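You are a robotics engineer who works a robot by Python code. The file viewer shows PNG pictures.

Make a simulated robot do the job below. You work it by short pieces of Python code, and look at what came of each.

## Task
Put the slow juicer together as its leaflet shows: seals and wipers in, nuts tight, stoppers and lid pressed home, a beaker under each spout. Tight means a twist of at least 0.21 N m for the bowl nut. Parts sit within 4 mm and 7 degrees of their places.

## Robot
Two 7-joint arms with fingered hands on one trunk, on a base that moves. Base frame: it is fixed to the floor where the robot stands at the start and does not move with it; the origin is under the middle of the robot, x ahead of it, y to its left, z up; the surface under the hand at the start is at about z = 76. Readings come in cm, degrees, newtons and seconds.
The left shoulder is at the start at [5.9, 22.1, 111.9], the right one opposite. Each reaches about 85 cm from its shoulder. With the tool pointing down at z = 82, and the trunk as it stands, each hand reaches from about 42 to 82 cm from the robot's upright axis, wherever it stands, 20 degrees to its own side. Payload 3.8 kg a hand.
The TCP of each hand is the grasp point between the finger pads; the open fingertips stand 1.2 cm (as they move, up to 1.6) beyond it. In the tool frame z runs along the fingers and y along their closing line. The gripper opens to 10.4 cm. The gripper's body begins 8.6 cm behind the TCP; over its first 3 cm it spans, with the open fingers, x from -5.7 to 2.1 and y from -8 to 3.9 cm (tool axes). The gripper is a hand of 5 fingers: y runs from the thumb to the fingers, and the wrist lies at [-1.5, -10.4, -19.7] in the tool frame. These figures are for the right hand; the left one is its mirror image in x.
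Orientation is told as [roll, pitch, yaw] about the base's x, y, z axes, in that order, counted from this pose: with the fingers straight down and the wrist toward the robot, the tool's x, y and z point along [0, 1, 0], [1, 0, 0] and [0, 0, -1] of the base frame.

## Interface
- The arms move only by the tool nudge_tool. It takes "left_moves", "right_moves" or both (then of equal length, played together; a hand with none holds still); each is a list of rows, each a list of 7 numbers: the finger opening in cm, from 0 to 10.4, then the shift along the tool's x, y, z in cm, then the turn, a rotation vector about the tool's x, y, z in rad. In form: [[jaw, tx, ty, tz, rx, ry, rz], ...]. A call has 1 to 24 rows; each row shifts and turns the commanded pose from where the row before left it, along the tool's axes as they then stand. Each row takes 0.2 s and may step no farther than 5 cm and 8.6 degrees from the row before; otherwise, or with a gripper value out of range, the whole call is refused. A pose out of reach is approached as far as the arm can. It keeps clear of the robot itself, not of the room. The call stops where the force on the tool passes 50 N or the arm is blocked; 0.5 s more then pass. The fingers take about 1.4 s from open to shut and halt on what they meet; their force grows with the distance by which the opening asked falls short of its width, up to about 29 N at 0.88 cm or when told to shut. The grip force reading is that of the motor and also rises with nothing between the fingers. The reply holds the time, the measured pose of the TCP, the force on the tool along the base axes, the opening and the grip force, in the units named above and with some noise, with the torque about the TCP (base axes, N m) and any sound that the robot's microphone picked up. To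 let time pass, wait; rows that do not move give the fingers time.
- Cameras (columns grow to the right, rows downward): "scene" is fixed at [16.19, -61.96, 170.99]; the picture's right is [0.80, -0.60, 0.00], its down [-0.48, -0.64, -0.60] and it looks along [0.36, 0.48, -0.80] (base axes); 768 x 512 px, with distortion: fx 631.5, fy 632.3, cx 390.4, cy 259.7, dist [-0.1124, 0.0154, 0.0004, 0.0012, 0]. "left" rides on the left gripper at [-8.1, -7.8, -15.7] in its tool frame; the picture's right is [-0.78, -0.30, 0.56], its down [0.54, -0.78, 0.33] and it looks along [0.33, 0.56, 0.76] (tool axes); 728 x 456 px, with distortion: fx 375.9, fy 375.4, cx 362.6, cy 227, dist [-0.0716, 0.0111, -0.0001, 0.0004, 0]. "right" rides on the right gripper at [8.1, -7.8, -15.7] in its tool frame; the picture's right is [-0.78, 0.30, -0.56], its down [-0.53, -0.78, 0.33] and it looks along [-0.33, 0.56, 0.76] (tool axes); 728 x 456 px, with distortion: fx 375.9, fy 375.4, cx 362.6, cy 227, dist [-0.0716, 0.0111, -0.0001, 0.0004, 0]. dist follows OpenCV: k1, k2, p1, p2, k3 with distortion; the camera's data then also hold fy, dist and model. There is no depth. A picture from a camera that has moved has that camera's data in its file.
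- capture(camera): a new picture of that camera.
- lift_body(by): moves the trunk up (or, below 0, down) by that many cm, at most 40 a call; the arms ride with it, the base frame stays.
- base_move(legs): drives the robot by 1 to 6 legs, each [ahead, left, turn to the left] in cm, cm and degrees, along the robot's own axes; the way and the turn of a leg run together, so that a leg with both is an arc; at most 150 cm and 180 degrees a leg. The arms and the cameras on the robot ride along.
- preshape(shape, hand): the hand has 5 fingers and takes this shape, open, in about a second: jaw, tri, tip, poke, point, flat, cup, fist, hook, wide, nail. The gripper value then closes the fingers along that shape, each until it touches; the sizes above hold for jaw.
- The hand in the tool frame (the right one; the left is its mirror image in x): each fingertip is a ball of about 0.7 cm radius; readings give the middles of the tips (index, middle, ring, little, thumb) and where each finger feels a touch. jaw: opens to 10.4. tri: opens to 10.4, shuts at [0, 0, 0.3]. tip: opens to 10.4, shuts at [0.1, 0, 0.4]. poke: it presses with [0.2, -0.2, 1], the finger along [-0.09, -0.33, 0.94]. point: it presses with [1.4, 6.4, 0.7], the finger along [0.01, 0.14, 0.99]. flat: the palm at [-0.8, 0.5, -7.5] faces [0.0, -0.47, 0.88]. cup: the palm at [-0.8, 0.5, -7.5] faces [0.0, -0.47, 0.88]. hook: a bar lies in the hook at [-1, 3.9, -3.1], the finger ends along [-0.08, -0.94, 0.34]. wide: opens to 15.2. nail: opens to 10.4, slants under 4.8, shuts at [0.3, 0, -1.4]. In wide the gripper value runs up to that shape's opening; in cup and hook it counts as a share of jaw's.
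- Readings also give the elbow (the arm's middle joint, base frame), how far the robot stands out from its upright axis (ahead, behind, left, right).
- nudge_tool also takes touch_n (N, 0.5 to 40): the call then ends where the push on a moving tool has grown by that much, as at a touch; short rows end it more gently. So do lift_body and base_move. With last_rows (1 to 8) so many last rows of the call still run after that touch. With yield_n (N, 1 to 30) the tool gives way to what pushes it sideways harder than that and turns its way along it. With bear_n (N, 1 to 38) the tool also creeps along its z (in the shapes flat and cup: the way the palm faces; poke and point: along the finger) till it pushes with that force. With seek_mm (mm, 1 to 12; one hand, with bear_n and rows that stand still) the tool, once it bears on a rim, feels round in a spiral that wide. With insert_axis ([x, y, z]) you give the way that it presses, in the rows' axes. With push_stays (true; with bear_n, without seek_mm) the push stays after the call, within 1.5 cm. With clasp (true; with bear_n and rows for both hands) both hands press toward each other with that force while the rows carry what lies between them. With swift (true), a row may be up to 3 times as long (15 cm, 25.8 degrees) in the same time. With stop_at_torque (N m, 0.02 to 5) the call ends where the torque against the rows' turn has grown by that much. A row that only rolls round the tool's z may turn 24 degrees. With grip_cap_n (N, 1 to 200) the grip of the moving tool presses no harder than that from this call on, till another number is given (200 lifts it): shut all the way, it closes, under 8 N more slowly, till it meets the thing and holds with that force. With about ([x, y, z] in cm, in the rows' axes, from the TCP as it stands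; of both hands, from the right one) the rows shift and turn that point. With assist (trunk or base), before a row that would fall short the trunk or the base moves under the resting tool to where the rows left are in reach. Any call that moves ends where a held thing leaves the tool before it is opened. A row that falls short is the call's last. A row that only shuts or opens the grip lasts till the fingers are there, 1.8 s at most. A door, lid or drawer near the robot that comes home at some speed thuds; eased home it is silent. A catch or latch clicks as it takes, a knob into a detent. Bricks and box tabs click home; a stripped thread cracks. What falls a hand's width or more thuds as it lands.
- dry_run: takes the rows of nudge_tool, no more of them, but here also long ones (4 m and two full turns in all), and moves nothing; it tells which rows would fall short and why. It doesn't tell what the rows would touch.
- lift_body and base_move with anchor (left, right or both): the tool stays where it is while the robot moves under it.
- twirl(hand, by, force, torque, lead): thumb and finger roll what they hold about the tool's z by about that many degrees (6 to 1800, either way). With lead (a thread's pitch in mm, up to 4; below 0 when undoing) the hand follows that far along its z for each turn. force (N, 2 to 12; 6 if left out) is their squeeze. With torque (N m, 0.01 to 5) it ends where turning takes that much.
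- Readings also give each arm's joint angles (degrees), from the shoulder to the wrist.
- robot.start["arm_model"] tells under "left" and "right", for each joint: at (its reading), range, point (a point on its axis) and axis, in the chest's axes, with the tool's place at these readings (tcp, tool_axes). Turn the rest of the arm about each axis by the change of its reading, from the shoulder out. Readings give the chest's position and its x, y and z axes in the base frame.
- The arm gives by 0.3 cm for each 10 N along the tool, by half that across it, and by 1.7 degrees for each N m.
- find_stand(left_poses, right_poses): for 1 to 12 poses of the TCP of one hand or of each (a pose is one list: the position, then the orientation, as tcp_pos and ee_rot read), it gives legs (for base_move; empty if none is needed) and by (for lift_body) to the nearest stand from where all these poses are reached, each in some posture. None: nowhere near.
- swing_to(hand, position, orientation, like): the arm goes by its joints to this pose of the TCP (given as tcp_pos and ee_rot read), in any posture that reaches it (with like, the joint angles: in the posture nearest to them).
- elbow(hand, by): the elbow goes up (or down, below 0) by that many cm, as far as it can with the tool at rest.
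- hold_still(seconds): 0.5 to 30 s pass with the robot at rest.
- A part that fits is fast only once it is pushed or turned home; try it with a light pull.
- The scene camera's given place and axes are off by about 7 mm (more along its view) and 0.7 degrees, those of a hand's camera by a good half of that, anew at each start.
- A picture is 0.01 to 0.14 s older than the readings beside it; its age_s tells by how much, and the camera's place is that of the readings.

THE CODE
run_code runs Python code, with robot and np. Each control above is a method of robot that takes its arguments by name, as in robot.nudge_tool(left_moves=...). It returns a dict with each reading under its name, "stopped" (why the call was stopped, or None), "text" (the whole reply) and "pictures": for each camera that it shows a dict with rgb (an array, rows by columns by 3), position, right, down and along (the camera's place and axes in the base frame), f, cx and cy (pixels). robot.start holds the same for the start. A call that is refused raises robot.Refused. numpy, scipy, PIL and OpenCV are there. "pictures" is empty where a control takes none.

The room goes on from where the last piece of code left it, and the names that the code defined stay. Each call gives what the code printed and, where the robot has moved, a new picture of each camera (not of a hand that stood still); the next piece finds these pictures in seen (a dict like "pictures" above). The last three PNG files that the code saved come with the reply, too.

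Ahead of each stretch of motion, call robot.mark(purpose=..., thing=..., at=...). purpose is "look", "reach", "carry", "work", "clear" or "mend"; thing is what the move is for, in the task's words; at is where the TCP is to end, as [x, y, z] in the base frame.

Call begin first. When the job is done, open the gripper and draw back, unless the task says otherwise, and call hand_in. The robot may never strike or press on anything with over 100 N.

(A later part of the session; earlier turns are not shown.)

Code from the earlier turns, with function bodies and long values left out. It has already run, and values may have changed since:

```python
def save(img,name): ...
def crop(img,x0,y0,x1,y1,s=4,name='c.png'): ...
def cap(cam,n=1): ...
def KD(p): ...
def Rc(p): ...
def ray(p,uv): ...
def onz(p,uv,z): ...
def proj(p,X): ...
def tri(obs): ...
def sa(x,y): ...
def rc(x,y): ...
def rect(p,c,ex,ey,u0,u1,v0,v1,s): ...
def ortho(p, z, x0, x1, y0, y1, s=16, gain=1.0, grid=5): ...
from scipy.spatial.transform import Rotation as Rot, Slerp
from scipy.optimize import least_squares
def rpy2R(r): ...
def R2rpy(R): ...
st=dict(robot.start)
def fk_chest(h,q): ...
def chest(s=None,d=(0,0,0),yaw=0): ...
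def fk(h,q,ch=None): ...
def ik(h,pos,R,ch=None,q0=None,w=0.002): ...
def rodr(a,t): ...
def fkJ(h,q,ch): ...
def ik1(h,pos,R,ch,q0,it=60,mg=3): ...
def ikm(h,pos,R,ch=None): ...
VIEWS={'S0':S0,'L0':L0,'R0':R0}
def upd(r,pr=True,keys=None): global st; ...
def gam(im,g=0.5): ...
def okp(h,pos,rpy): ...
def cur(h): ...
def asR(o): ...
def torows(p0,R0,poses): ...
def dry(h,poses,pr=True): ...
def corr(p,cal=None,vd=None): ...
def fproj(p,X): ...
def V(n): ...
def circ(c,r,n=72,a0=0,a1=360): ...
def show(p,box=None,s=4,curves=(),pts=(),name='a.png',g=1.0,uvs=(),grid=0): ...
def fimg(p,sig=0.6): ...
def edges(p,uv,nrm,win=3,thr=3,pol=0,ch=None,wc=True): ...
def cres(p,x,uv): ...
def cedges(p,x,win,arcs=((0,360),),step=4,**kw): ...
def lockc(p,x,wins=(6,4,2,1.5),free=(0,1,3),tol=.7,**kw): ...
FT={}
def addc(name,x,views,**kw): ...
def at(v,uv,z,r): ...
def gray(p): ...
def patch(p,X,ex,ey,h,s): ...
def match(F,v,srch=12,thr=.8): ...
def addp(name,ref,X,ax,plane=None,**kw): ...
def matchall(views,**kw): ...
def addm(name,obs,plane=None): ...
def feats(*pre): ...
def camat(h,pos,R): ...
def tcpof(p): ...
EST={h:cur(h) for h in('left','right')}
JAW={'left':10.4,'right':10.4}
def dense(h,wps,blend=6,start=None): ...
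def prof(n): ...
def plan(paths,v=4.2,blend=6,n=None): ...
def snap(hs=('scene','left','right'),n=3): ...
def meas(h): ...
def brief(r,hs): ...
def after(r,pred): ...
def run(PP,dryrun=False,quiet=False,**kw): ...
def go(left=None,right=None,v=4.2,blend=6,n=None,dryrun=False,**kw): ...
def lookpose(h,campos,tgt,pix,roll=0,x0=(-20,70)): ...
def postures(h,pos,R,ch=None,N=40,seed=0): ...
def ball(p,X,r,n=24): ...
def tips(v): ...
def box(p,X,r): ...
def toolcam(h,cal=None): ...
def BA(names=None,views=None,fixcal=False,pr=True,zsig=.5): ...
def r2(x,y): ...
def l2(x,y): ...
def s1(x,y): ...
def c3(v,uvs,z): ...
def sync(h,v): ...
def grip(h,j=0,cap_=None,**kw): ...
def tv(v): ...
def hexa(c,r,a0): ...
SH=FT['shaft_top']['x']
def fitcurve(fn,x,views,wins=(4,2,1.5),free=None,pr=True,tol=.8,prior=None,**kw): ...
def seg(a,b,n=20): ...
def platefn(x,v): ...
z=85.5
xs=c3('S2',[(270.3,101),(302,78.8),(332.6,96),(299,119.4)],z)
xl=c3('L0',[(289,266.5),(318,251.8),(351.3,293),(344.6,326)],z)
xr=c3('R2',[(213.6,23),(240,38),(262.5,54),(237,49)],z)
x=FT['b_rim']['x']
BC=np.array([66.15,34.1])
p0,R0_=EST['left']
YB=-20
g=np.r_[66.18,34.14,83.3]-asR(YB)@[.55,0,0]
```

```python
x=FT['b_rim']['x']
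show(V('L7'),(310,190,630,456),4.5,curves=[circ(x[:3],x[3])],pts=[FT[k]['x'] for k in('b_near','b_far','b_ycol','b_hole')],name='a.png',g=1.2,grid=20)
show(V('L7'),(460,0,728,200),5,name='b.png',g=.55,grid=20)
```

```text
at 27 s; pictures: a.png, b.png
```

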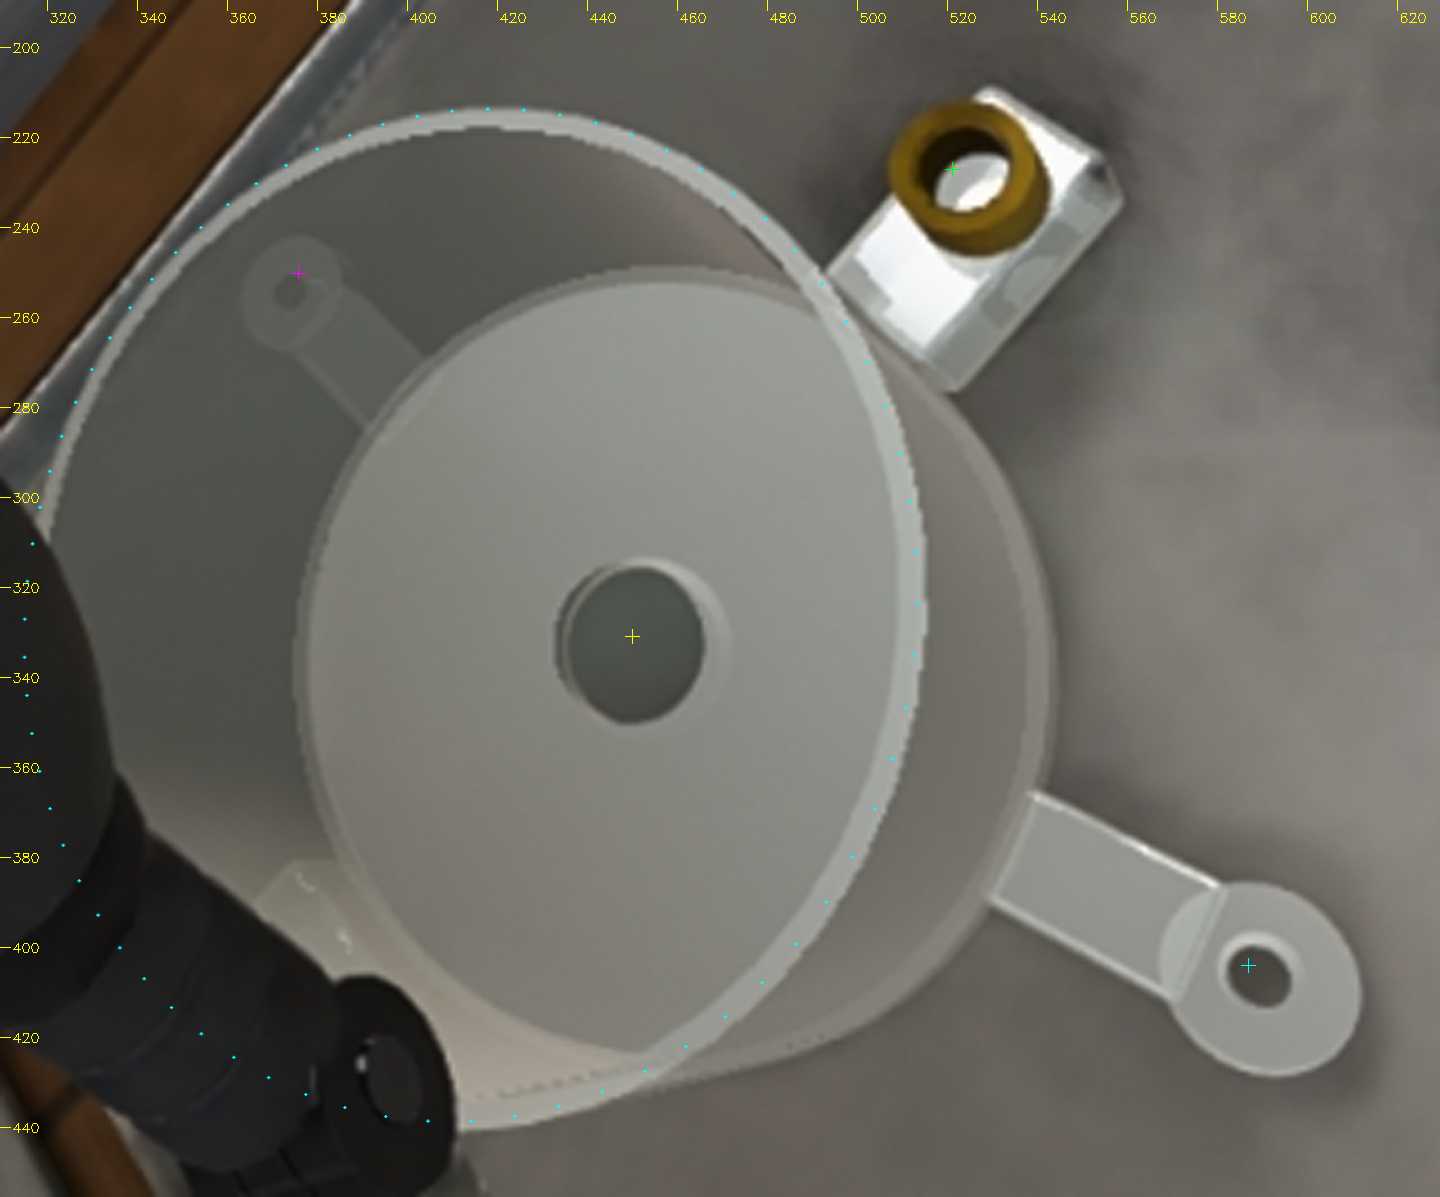

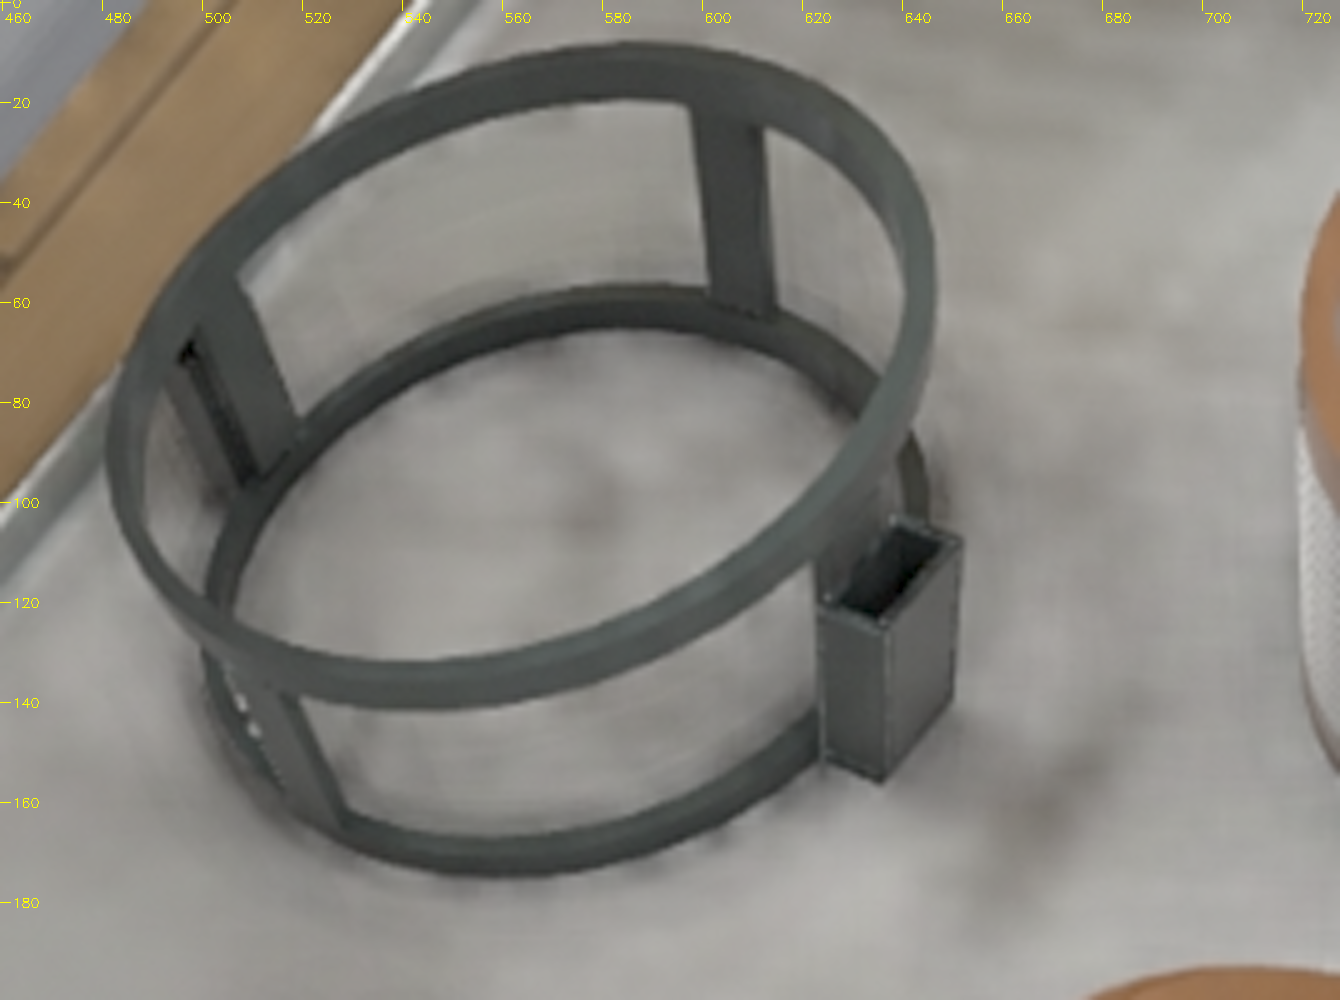

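```python
def l7(x,y): return np.array([310+x/4.5-.39,190+y/4.5-.39])
FT['b_near']['obs']['L7']=l7(1260,976); FT['b_far']['obs']['L7']=l7(291,291); FT['b_ycol']['obs']['L7']=l7(962,166); FT['b_hole']['obs']['L7']=l7(630,642)
FT['b_hole']['axis']='b_rim'
addc('b_rim',FT['b_rim']['x']+[-.1,0,0,0],['L7'],wins=(2,1.5),pol=-1,thr=2,arcs=((-200,40),))
addc('b_rimi',list(FT['b_rim']['x'][:3]+[-.1,0,0])+[6.3],['L7'],wins=(2,1.5),pol=1,thr=2,arcs=((-200,40),)); FT['b_rimi'].update(axis='b_rim',level='b_rim')
FT['b_far']['level']='b_near'
BA(pr=['L7']); feats('b_')
x=FT['b_rim']['x']
for k in('b_near','b_far','b_ycol'):
    d=FT[k]['x'][:2]-x[:2]; print(k,np.linalg.norm(d),np.degrees(np.arctan2(d[1],d[0])))
p,R=sync('left','L7')
g=np.r_[x[:2],x[2]-2.0]-asR(YB)@[.55,0,0]; EST['left']=((EST['left'][0]+p)/2,EST['left'][1])
r=go(left=[(g+[0,0,2.2],YB),(g,YB)],v=1.5,touch_n=4)
```

```text
b_rim L7 [66.12 34.14 84.78  6.67] (60, 60, 0.13)
b_rimi L7 [66.11 34.13 84.78  6.35] (58, 59, 0.14)
cost 275 1780 zt 75.84 [0.11]
scene [-0.33  0.16  1.56  0.13  0.68  0.43] [0.15 0.12 0.15 0.06 0.08 0.08]
left [-0.16 -0.01 -0.18 -0.1  -0.06 -0.28] [0.04 0.05 0.11 0.08 0.08 0.07]
right [ 0.11  0.37 -0.38  0.38  0.47 -0.14] [0.05 0.05 0.1  0.09 0.08 0.08]
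L7 [-0.   -0.01  0.09  0.03 -0.01 -0.  ] pts 4 0.27 [('b_rim', 0.11), ('b_rimi', 0.17)]
b_near [56.6  30.98 77.22] [0.1  0.1  0.16] ['S2', 'L0', 'R2', 'L7']
b_far [76.11 34.12 77.22] [0.15 0.12 0.16] ['S2', 'L0', 'L7']
b_ycol [66.16 24.88 79.84] [0.11 0.09 0.16] ['S2', 'L0', 'R2', 'L7']
b_hole [66.11 34.1  77.07] [0.11 0.1  0.18] ['S2', 'L0', 'L7']
b_rim [66.11 34.1  84.85  6.62] [0.11 0.1  0.13 0.04] ['S2', 'L0', 'R2', 'L7']
b_rimi [66.12 34.1  84.85  6.31] [0.11 0.1  0.14 0.04] ['L7']
b_near 10.01528770386374 -161.8255953813868
b_far 10.000040125064302 0.08924429396129167
b_ycol 9.218809818570493 -89.73285092672779
sync left [66.06 33.58 88.9 ] [  0.02  -0.07 -20.04] -> [66.22 33.5  88.92] [  0.09  -0.24 -20.02]
left tcp [65.94, 33.5, 83.17] [0.1, -0.1, -20.1] F [-1.0, -0.1, 3.6] T [0.06, 0.22, 0.01] open 15.21 grip 0.0 q [83.8, 55.9, -79.4, 57.1, 99.3, -48.4, -26.0] est [65.94 33.58 82.93] [  0.04  -0.02 -20.02]
  > left_touch: [-, -, -, -, [-0.01, -6.58, -1.89]]
  > left joints allow a turn about the tool's z of: [20.0, -120.0]
  > stops so far: 1
at 30 s; pictures: scene, left
```

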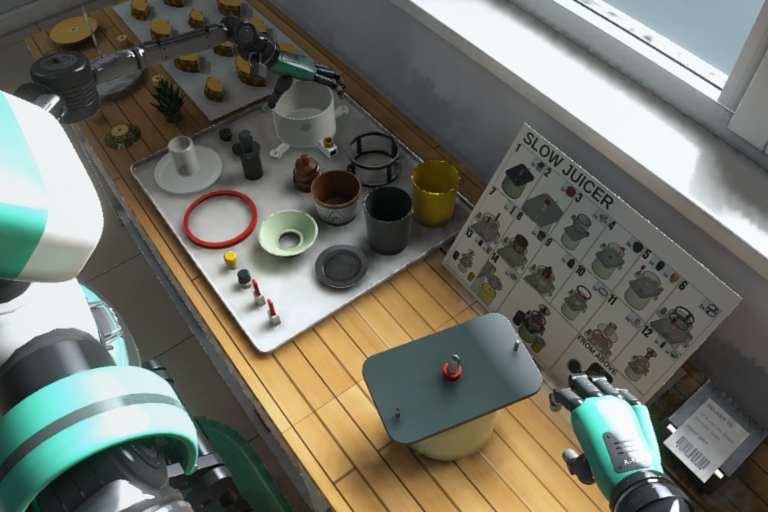

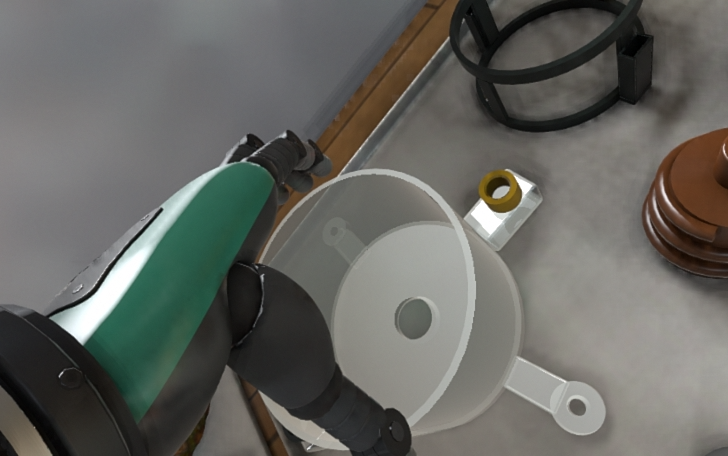

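```python
snap(); print(st['left_fingertips'])
T=tips('L8'); x=FT['b_rim']['x']
show(V('S8'),(240,30,370,150),10,curves=[ball(V('S8'),t,.7,12) for t in T],name='a.png',g=.7)
show(V('R8'),(190,0,300,90),10,curves=[ball(V('R8'),t,.7,12) for t in T],name='b.png',g=.7)
show(V('L8'),(200,110,480,456),4,curves=[ball(V('L8'),t,.7,12) for t in T]+[circ(x[:3],x[3])],name='c.png',g=.7)
```

```text
views ['S8', 'L8', 'R8']
[[-0.59, 8.21, -1.55], [1.04, 8.3, -1.3], [2.78, 8.3, -1.73], [4.6, 7.81, -3.8], [-0.02, -8.38, -1.62]]
at 30 s; pictures: a.png, b.png, c.png
```

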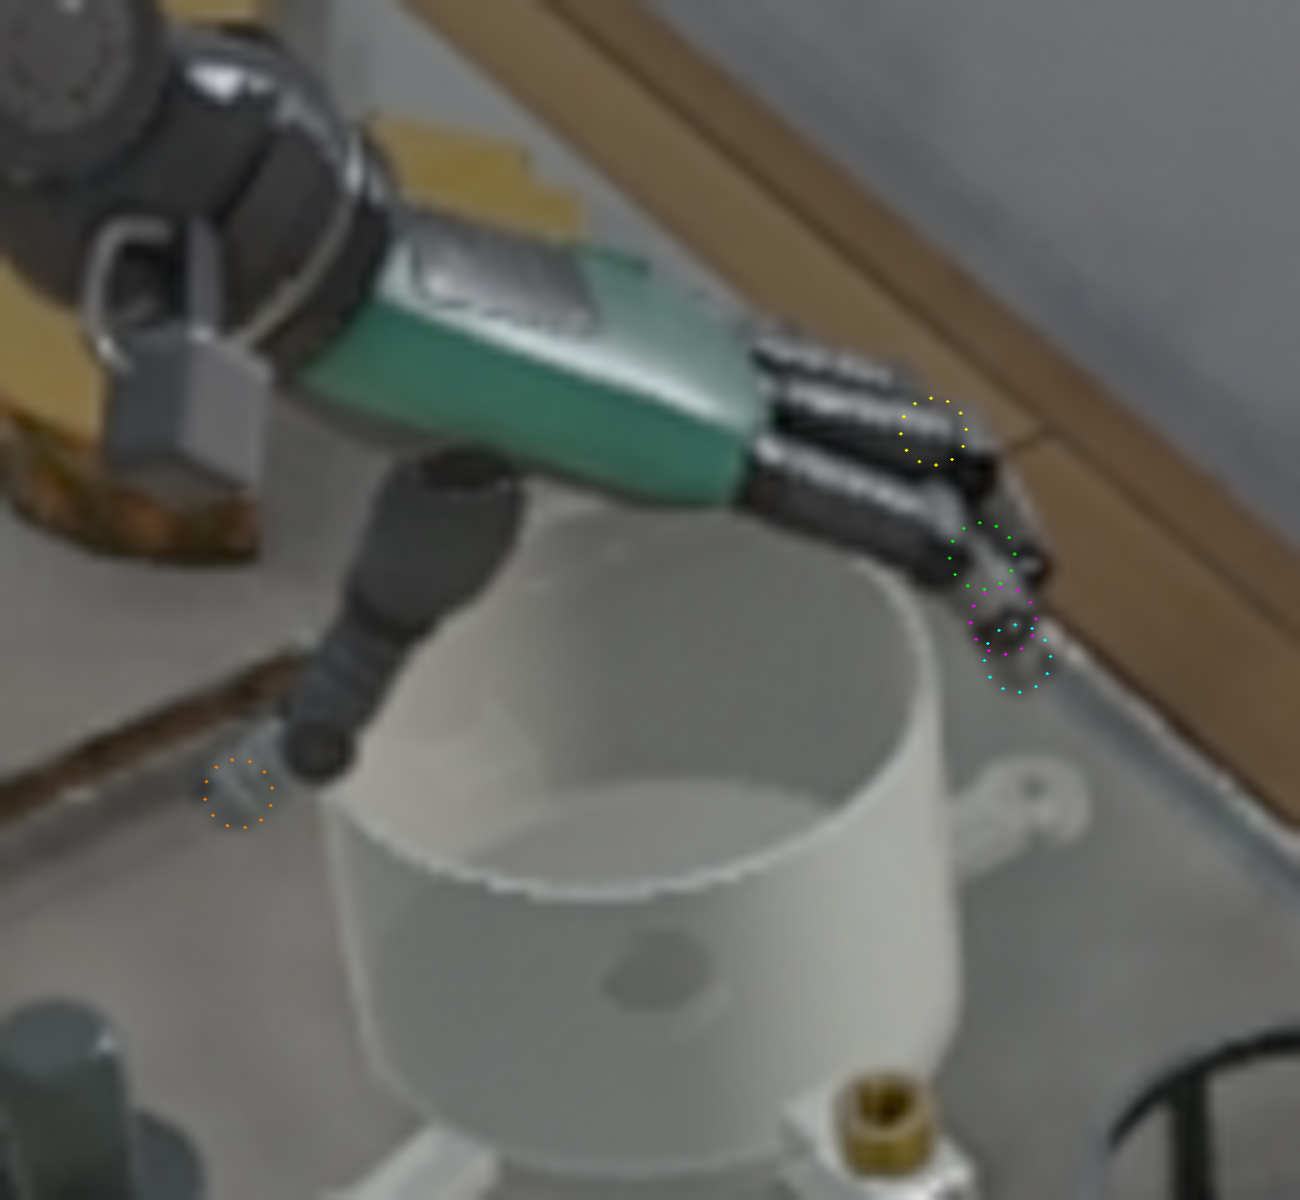

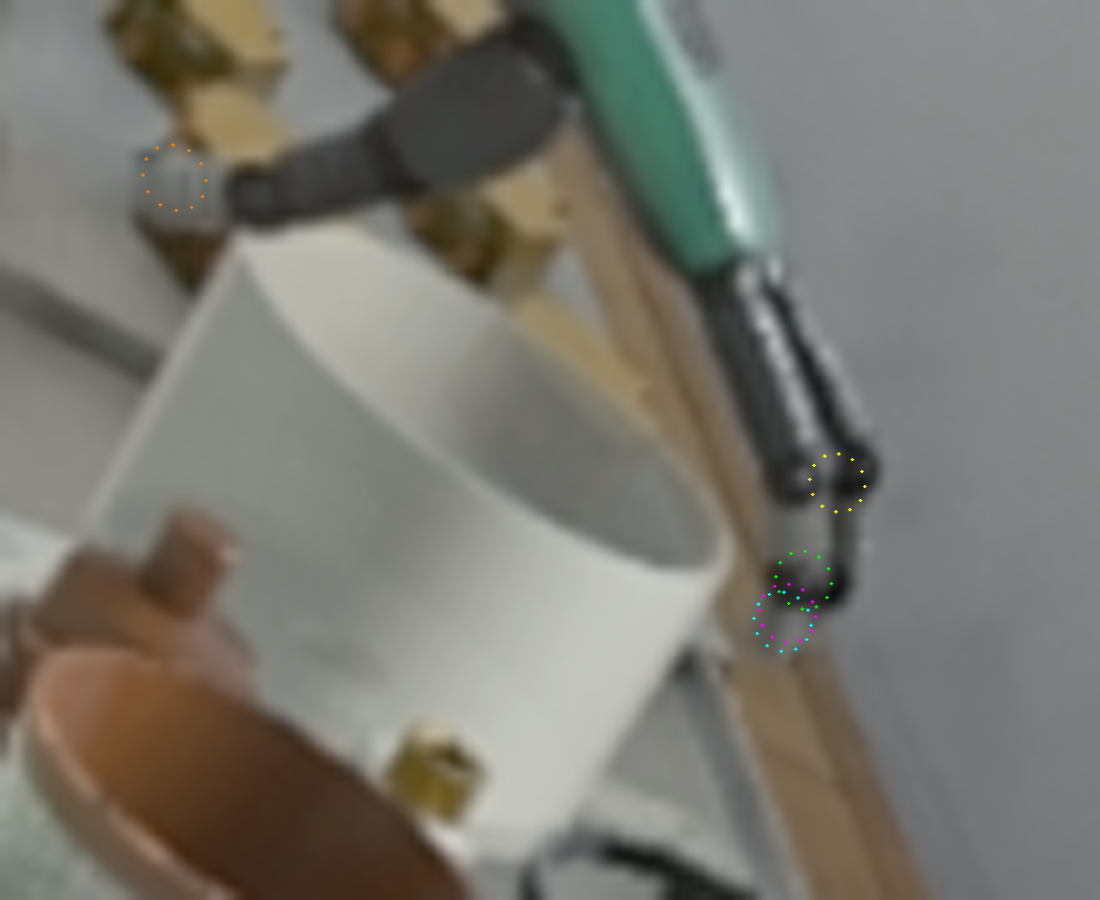

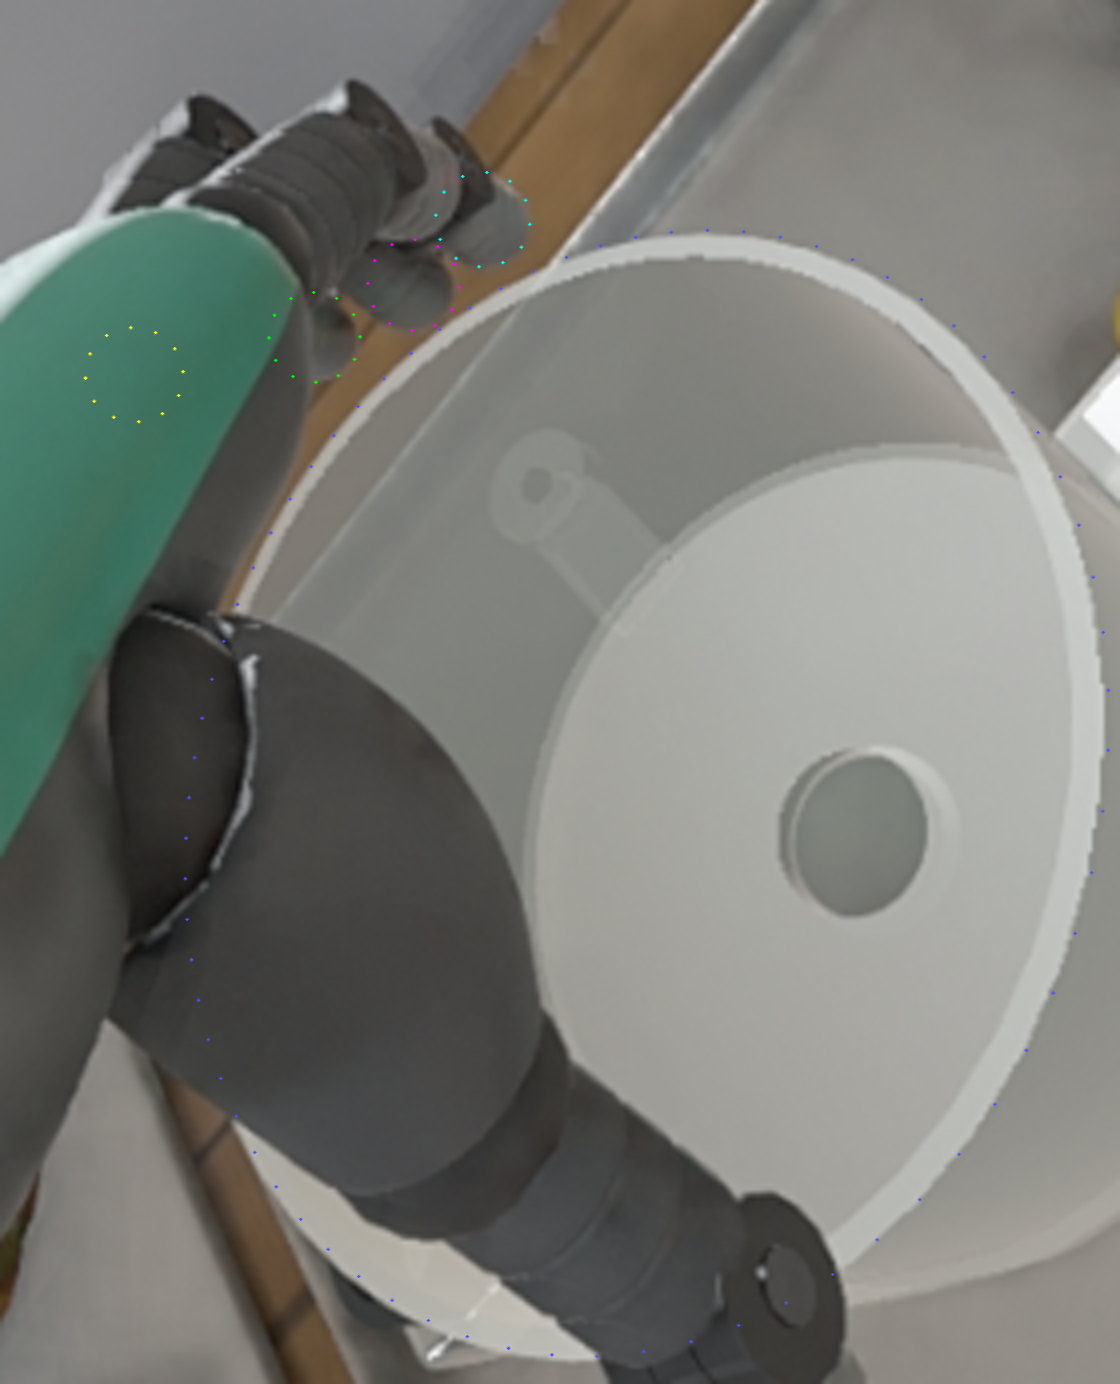

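```python
def onx(h,uv,xv):
    p=toolcam(h); d=ray(p,uv)[0]; return p['position']+d*(xv-p['position'][0])/d[0]
for nm,ip,tip in(('wide15.2',(397.5,431.7),(-.02,-8.38,-1.62)),('jaw10.4',(402.7,394.3),(0,-5.91,.26)),('tri4.55',(390.5,362),(0,-3.1,.29))):
    for xv in(-.7,-.9):
        J=onx('left',ip,xv); d=np.array(tip)-J; print(nm,J,'len',np.hypot(d[1],d[2]).round(2),'outward deg',np.degrees(np.arctan2(-d[1],d[2])).round(0))
# index finger joints (discs)
for nm,pip,dip,tip in(('wide',(200+385/4,110+130/4),(200+465/4,110+160/4),(-.59,8.21,-1.55)),('jaw',(260+190/3,20+495/3),(260+258/3,20+527/3),(-.63,5.78,.31)),('tri4.55',(333,195),(361.5,219),(-.79,2.94,.43))):
    a=onx('left',pip,-1.45); b=onx('left',dip,-1.35); d=np.array(tip)-b; e=b-a
    print(nm,a,b,np.hypot(d[1],d[2]).round(2),'distal',np.degrees(np.arctan2(d[1],d[2])).round(0),'middle',np.degrees(np.arctan2(e[1],e[2])).round(0))
```

```text
wide15.2 [-0.7  -6.62 -2.74] len 2.09 outward deg 58.0
wide15.2 [-0.9  -6.65 -3.1 ] len 2.28 outward deg 49.0
jaw10.4 [-0.7  -5.29 -1.37] len 1.75 outward deg 21.0
jaw10.4 [-0.9  -5.36 -1.77] len 2.1 outward deg 15.0
tri4.55 [-0.7  -3.93 -1.46] len 1.93 outward deg -25.0
tri4.55 [-0.9  -4.03 -1.85] len 2.34 outward deg -24.0
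wide [-1.45  6.82 -4.93] [-1.35  7.82 -2.92] 1.42 distal 16.0 middle 26.0
jaw [-1.45  4.61 -3.6 ] [-1.35  5.22 -1.29] 1.69 distal 19.0 middle 15.0
tri4.55 [-1.45  4.29 -2.95] [-1.35  3.93 -0.43] 1.32 distal -49.0 middle -8.0
at 30 s; pictures: none, as the robot has not moved
```

```python
x=FT['b_rim']['x']; g=np.r_[x[:2],x[2]-1.7]-asR(YB)@[.05,0,0]
robot.mark(purpose='mend',thing='bowl',at=g.tolist())
r=go(left=[(g+[0,0,3.8],YB,14)],v=2.5,quiet=True)
upd(robot.preshape(shape='tri',hand='left'),False); JAW['left']=10.4; print(st['left_fingertips'],st['left_opening'])
robot.mark(purpose='reach',thing='bowl',at=g.tolist())
r=go(left=[(g+[0,0,3.0],YB,8.2),(g,YB,8.2)],n=6,blend=.3,touch_n=4)
if not r['stopped']: r=grip('left',10.4,200)
snap()
```

```text
[[-0.84, 6.05, 0.13], [0.9, 6.21, 0.21], [2.66, -0.72, -5.22], [3.77, -0.79, -5.58], [-0.05, -6.04, 0.21]] 9.59
left tcp [66.05, 34.04, 84.55] [0.2, -0.3, -20.1] F [-0.2, 1.2, 0.5] T [-0.02, -0.1, 0.04] open 8.29 grip 0.0 q [84.2, 56.3, -77.1, 57.2, 98.2, -50.5, -26.0] est [66.11 34.02 84.52] [  0.21  -0.33 -20.04]
  > left_touch: [-, [0.95, 6.24, -0.32], -, -, -]
  > left joints allow a turn about the tool's z of: [20.0, -120.0]
  > stops so far: 1
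  > stopped in row 5 (left hand): the force on the tool changed by as much as was asked; the commanded pose now lies on the row's line, as far along as the tool got
views ['S9', 'L9', 'R9']
at 35 s; pictures: scene, left
```

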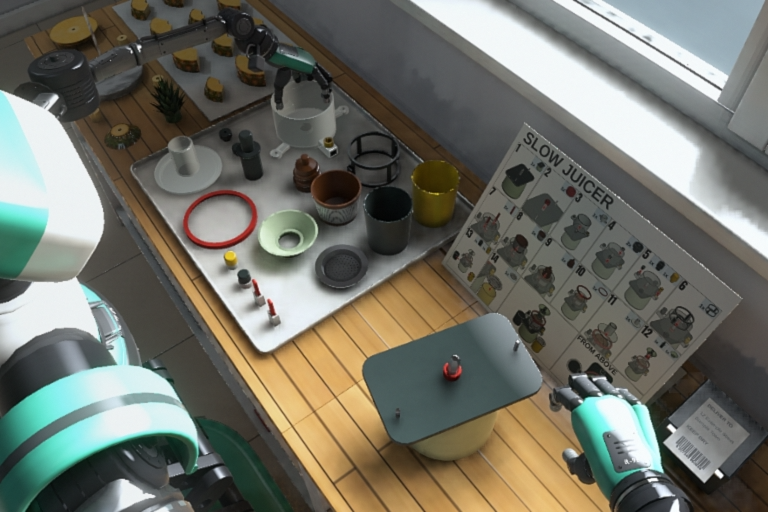

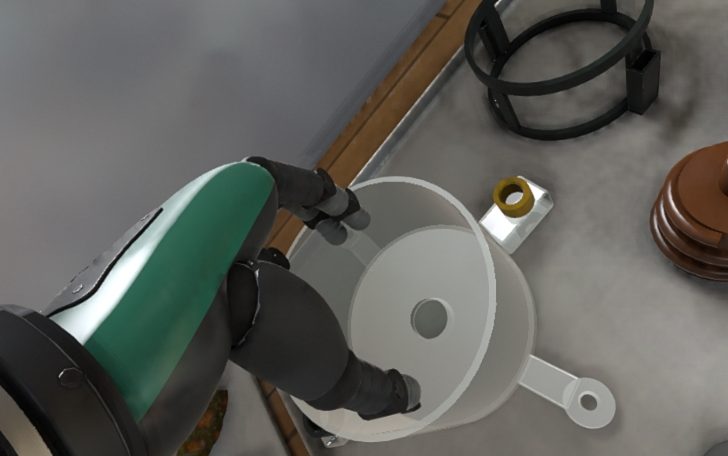

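```python
print(st['left_fingertips'])
g=np.r_[x[:2],x[2]-1.7]-asR(YB)@[.25,.38,0]
r=go(left=[(g+[0,0,1.5],YB,7.4),(g,YB,7.4)],n=5,blend=.2,touch_n=4)
if not r['stopped']: r=grip('left',10.4,200)
snap(('left',))
```

```text
[[-0.82, 4.75, 0.38], [0.88, 4.71, 0.4], [2.54, -0.76, -5.48], [3.7, -0.77, -6.19], [0.03, -4.91, 0.3]]
left tcp [65.59, 33.99, 83.16] [-0.1, 0.4, -20.0] F [-0.8, 0.6, -0.2] T [-0.01, -0.01, -0.01] open 7.39 grip 0.1 q [82.7, 56.1, -77.0, 56.8, 98.5, -49.9, -26.5] est [65.67 34.   83.16] [ -0.05   0.12 -19.98]
  > left joints allow a turn about the tool's z of: [20.0, -120.0]
  > stops so far: 1
left tcp [65.73, 33.9, 82.98] [-0.2, 0.5, -20.0] F [-0.5, -0.4, -2.4] T [-0.01, 0.08, 0.03] open 9.9 grip 0.0 q [82.7, 56.1, -77.0, 56.8, 98.6, -49.9, -26.6] est [65.69 33.99 83.11] [ -0.11   0.22 -19.97]
  > left_mean force: [-0.11, 0.06, -1.86]
  > left_touch: [-, [1.16, 6.87, -1.67], -, -, [-0.29, -5.62, 0.39]]
  > right_mean force: [0.0, -0.04, -0.08]
  > left joints allow a turn about the tool's z of: [20.0, -120.0]
  > stops so far: 1
[[-0.98, 5.88, 0.32], [0.89, 5.69, 0.52], [2.54, -0.76, -5.48], [3.61, -0.77, -6.25], [-0.21, -4.9, 0.53]]
views ['L10']
at 42 s; pictures: scene, left
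```

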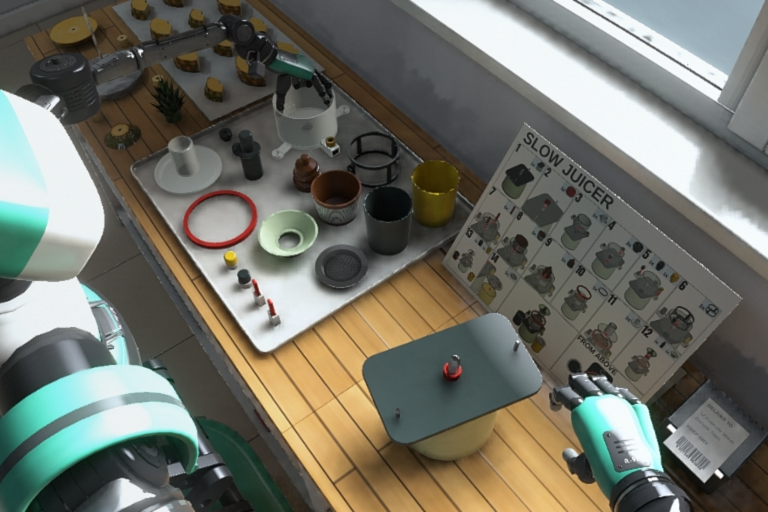

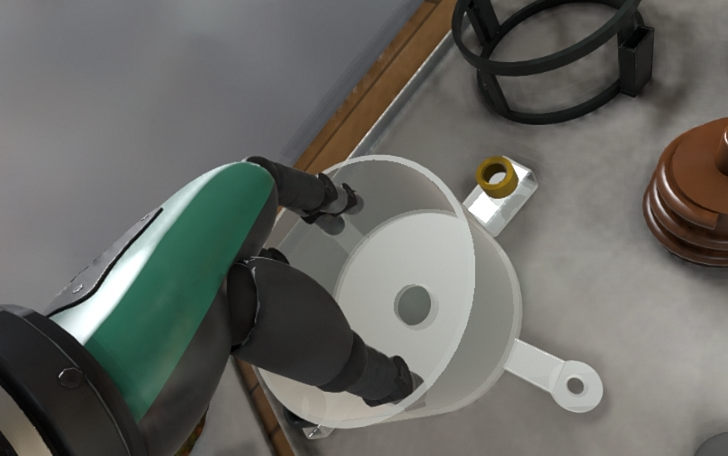

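```python
def arc(c,r,a0=0,a1=360,n=48): 
    a=np.radians(np.linspace(a0,a1,n)); return np.c_[c[0]+r*np.cos(a),c[1]+r*np.sin(a),np.full(n,float(c[2]))]
for nm,x0,kw in(('ear hole',[56.6,30.98,77.22,.45],dict(pol=1)),('ear out',[56.6,30.98,77.22,1.25],dict(pol=-1,arcs=((110,290),))),('hole',[66.11,34.1,77.07,1.3],dict(pol=1,arcs=((100,260),),free=(3,))),('collar in',[66.16,24.88,79.84,.65],dict(pol=1,ch=(1,0,0),arcs=((-140,20),),free=(3,))),('collar out',[66.16,24.88,79.84,1.0],dict(ch=(1,0,-1),pol=-1,arcs=((-110,40),),free=(3,))),('bottom',[66.11,34.1,76.5,6.62],dict(arcs=((200,255),),free=(2,)))):
    y,uv,q=lockc(V('L7'),x0,wins=(3,2,1.5),step=8,thr=2,**kw); print(nm,y,q)
def P6(x): return np.array(x[:3]),Rot.from_euler('xyz',x[3:6],degrees=True).as_matrix()
EN=np.array([10*np.cos(np.radians(-161.9)),10*np.sin(np.radians(-161.9)),.75]); EF=np.array([10,0,.75]); YC=np.array([.03,-9.21,3.37])
BOWL={'rimo':arc((0,0,8.38),6.63,-200,20,60),'earh':arc(EN,.41,n=16),'earo':arc(EN,1.23,110,290,14),'farh':arc(EF,.41,n=10),'col':arc(YC,1.0,-110,40,12),'hole':arc((0,0,.6),1.3,100,260,14),'bot':arc((0,0,0),6.63,205,255,14)}
def posefn(M,keys=None):
    def fn(x,v):
        p,R=P6(x); return [M[k]@R.T+p for k in (keys[v] if isinstance(keys,dict) else keys or M)]
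    return fn
def pnp(pts,obs,x0,prior=(3,3,3,20,20,20)):
    "pts: model points; obs: list of (view cam, index, uv)"
    x0=np.array(x0,float)
    def f(x):
        p,R=P6(x); return np.concatenate([fproj(c,(R@pts[i]+p)[None])[0]-uv for c,i,uv in obs]+[(x-x0)/np.array(prior)])
    return least_squares(f,x0).x
p=V('L10')
x1=pnp([EN,YC,np.array([0,0,.6])],[(p,0,(575,385)),(p,1,(494,174)),(p,2,(411,305))],[66.1,34.1,76.5,0,0,0],prior=(1,1,.5,10,10,10)); print(x1)
xb,o=fitcurve(posefn(BOWL,['rimo']),x1,['L10'],wins=(14,8,5),prior=np.array([.3,.3,.3,3,3,.1]),thr=3)
xb=pnp([EN,YC,np.array([0,0,.6])],[(p,0,(575,385)),(p,1,(494,174)),(p,2,(411,305))],xb,prior=(.1,.1,.1,1,1,10)); print(xb)
xb,o=fitcurve(posefn(BOWL,['rimo','earh','earo','col','hole','bot']),xb,['L10'],wins=(4,3,2,1.5),thr=2)
show(p,(240,140,620,440),3.6,curves=posefn(BOWL)(xb,0),name='a.png')
```

```text
ear hole [56.59 30.99 77.22  0.37] (45, 45, 0.11)
ear out [56.61 31.02 77.22  1.21] (23, 23, 0.06)
hole [66.11 34.1  77.07  1.29] (20, 20, 0.22)
collar in [66.16 24.88 79.84  0.62] (16, 18, 0.08)
collar out [66.16 24.88 79.84  1.02] (19, 19, 0.35)
bottom [66.11 34.1  76.52  6.62] (6, 7, 0.21)
[66.42 34.03 76.65  0.39 -1.84  1.16]
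   L10 48 60 0.27
[66.45 33.8  76.44 -1.15  0.14  1.16]
[66.43 33.96 76.48 -0.67 -0.39  0.74]
   L10 103 130 0.29
[66.44 33.96 76.58 -0.17 -0.06  0.62]
at 42 s; pictures: a.png
```

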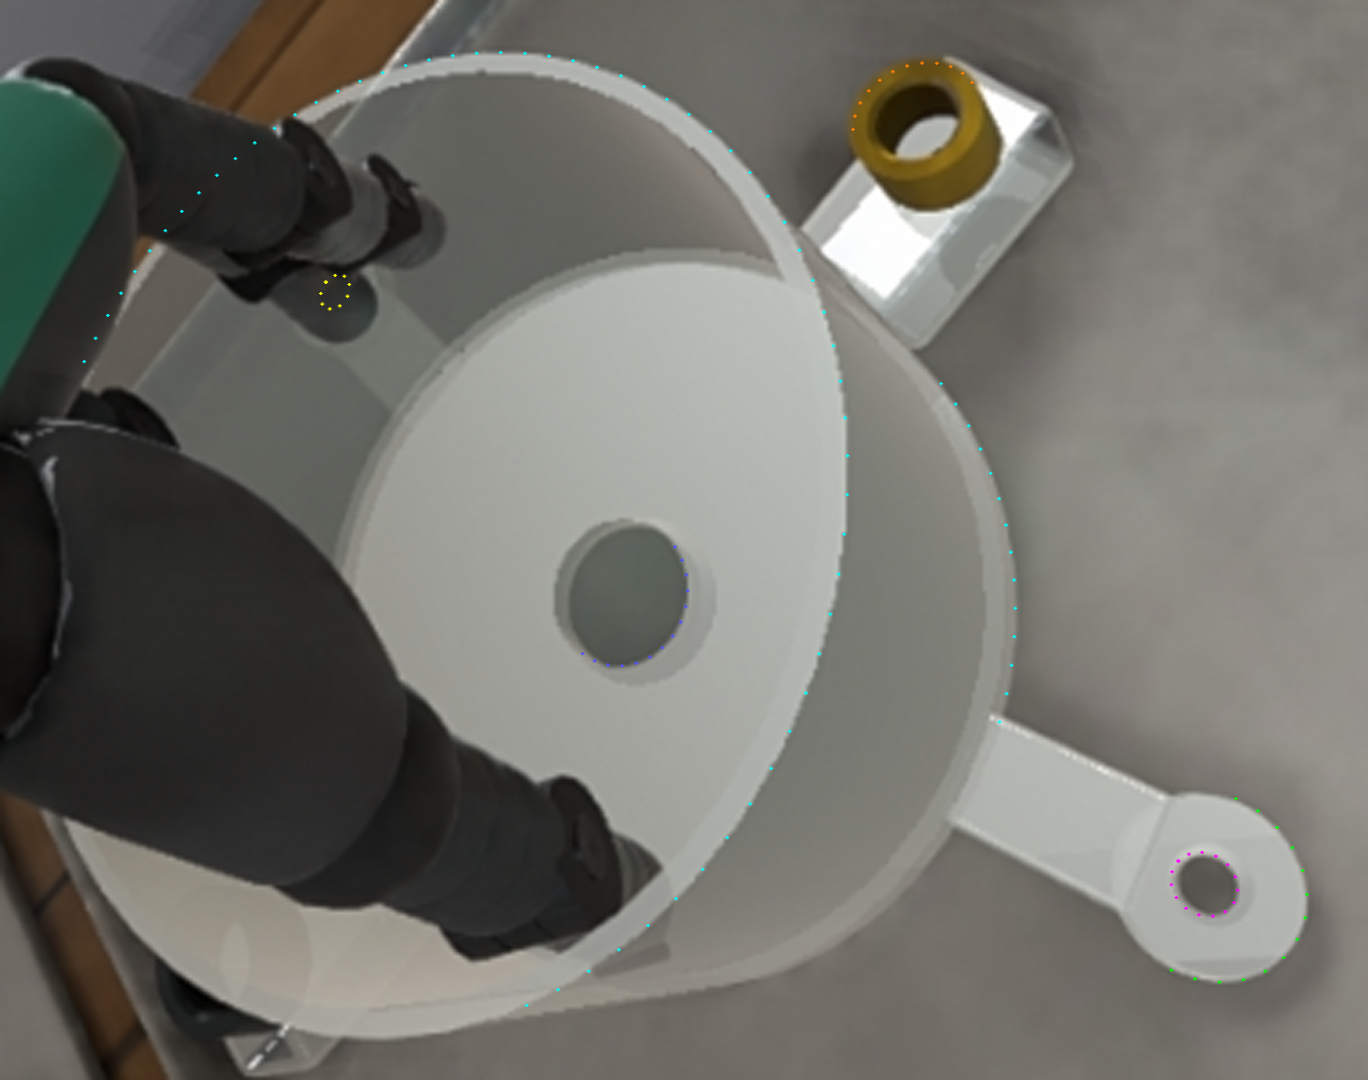

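```python
BOWL['earh']=arc(EN,.37,n=16); BOWL['earo']=arc(EN,1.21,110,290,14)
def inhand(v,x):
    p,R=tcpof(VIEWS[v]); o,Ro=P6(x); return R.T@(o-p),R.T@Ro
def world(v,ih):
    p,R=tcpof(VIEWS[v]); return np.r_[p+R@ih[0],Rot.from_matrix(R@ih[1]).as_euler('xyz',degrees=True)]
IH=inhand('L10',xb); print(IH[0])
robot.mark(purpose='carry',thing='bowl',at=[47.6,-34.7,96.6])
p0,R0_=EST['left']
r=go(left=[(p0+[0,0,2.5],R0_)],n=4); print(st['left_fingertips'])
v=snap(('left',))[0]
BK=['rimo','earh','earo','col','hole','bot']
xb,o=fitcurve(posefn(BOWL,BK),world(v,IH),[v],wins=(6,4,3,2,1.5),thr=2); IH2=inhand(v,xb); print(IH2[0])
show(V(v),(240,140,620,440),3,curves=posefn(BOWL)(xb,0),name='a.png')
```

```text
[0.21 0.76 6.5 ]
left tcp [65.71, 34.05, 85.37] [-0.1, 0.5, -20.0] F [0.6, -0.4, -2.7] T [-0.02, 0.02, -0.01] open 9.94 grip 0.0 q [84.8, 57.2, -76.3, 58.8, 97.2, -52.4, -24.5] est [65.69 33.98 85.54] [ -0.11   0.3  -19.99]
  > left_touch: [-, [1.12, 6.84, -1.86], -, -, [-0.2, -5.68, 0.44]]
  > left joints allow a turn about the tool's z of: [30.0, -120.0]
  > stops so far: 1
[[-0.98, 5.88, 0.32], [0.86, 5.55, 0.51], [2.54, -0.76, -5.48], [3.61, -0.77, -6.25], [-0.12, -4.92, 0.44]]
views ['L11']
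   L11 115 130 0.29
[66.36 34.03 78.99  1.18  0.11  0.27]
[0.36 0.62 6.47]
at 43 s; pictures: scene, left, a.png
```

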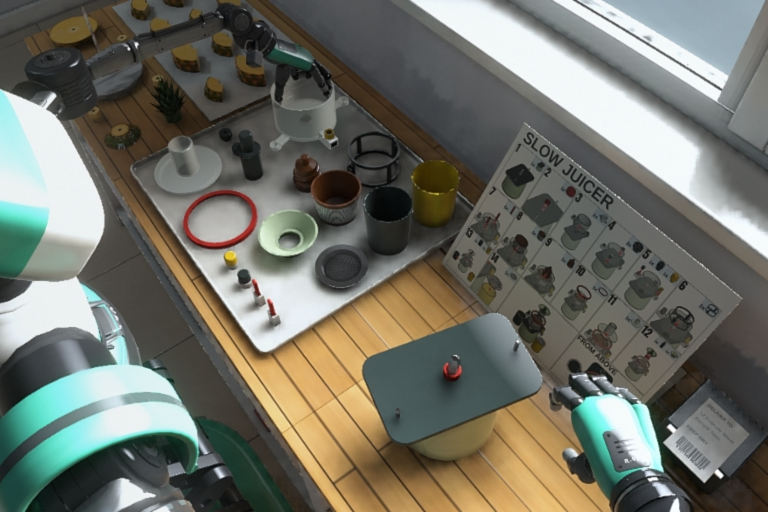

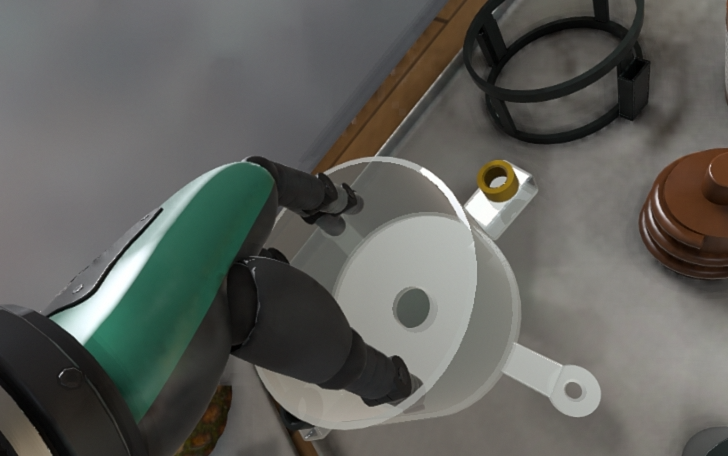

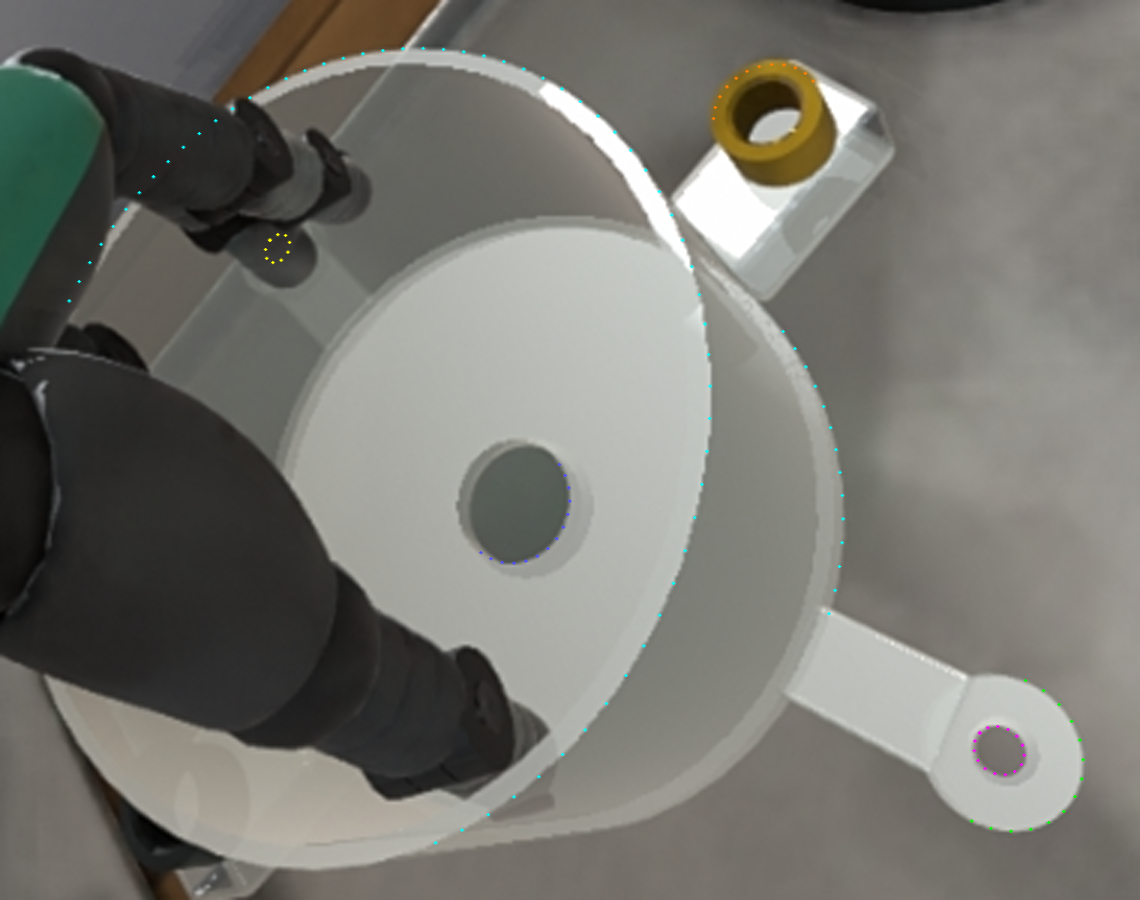

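```python
SH=FT['shaft_top']['x'].copy(); JY=-15.4
Rh=rpy2R([0,0,YB+JY-xb[5]]); tg=np.r_[SH[:2],95.7]-Rh@IH2[0]; print(tg)
p0,R0_=EST['left']
wp=[(p0+[-2,-2,11],YB-2),((55,2,102.5),YB-8),(tg+[0,6,1],YB-14),(tg,Rh)]
go(left=wp,v=3.8,blend=8,dryrun=True)
r=go(left=wp,v=3.8,blend=8); snap()
```

```text
[ 47.16 -34.56 102.17]
23 rows; every row is in reach
left tcp [47.24, -34.55, 102.1] [0.1, 0.5, -35.5] F [0.4, -0.7, -3.3] T [-0.02, 0.01, 0.0] open 9.96 grip 0.0 q [111.2, -11.5, -85.3, 71.4, 72.0, -71.9, 51.6] est [ 47.19 -34.55 102.13] [  0.03   0.16 -35.58]
  > left_touch: [-, [1.02, 6.86, -1.44], -, -, [-0.06, -5.7, 0.4]]
  > left joints allow a turn about the tool's z of: [70.0, -30.0]
  > stops so far: 1
views ['S12', 'L12', 'R12']
at 48 s; pictures: scene, left
```

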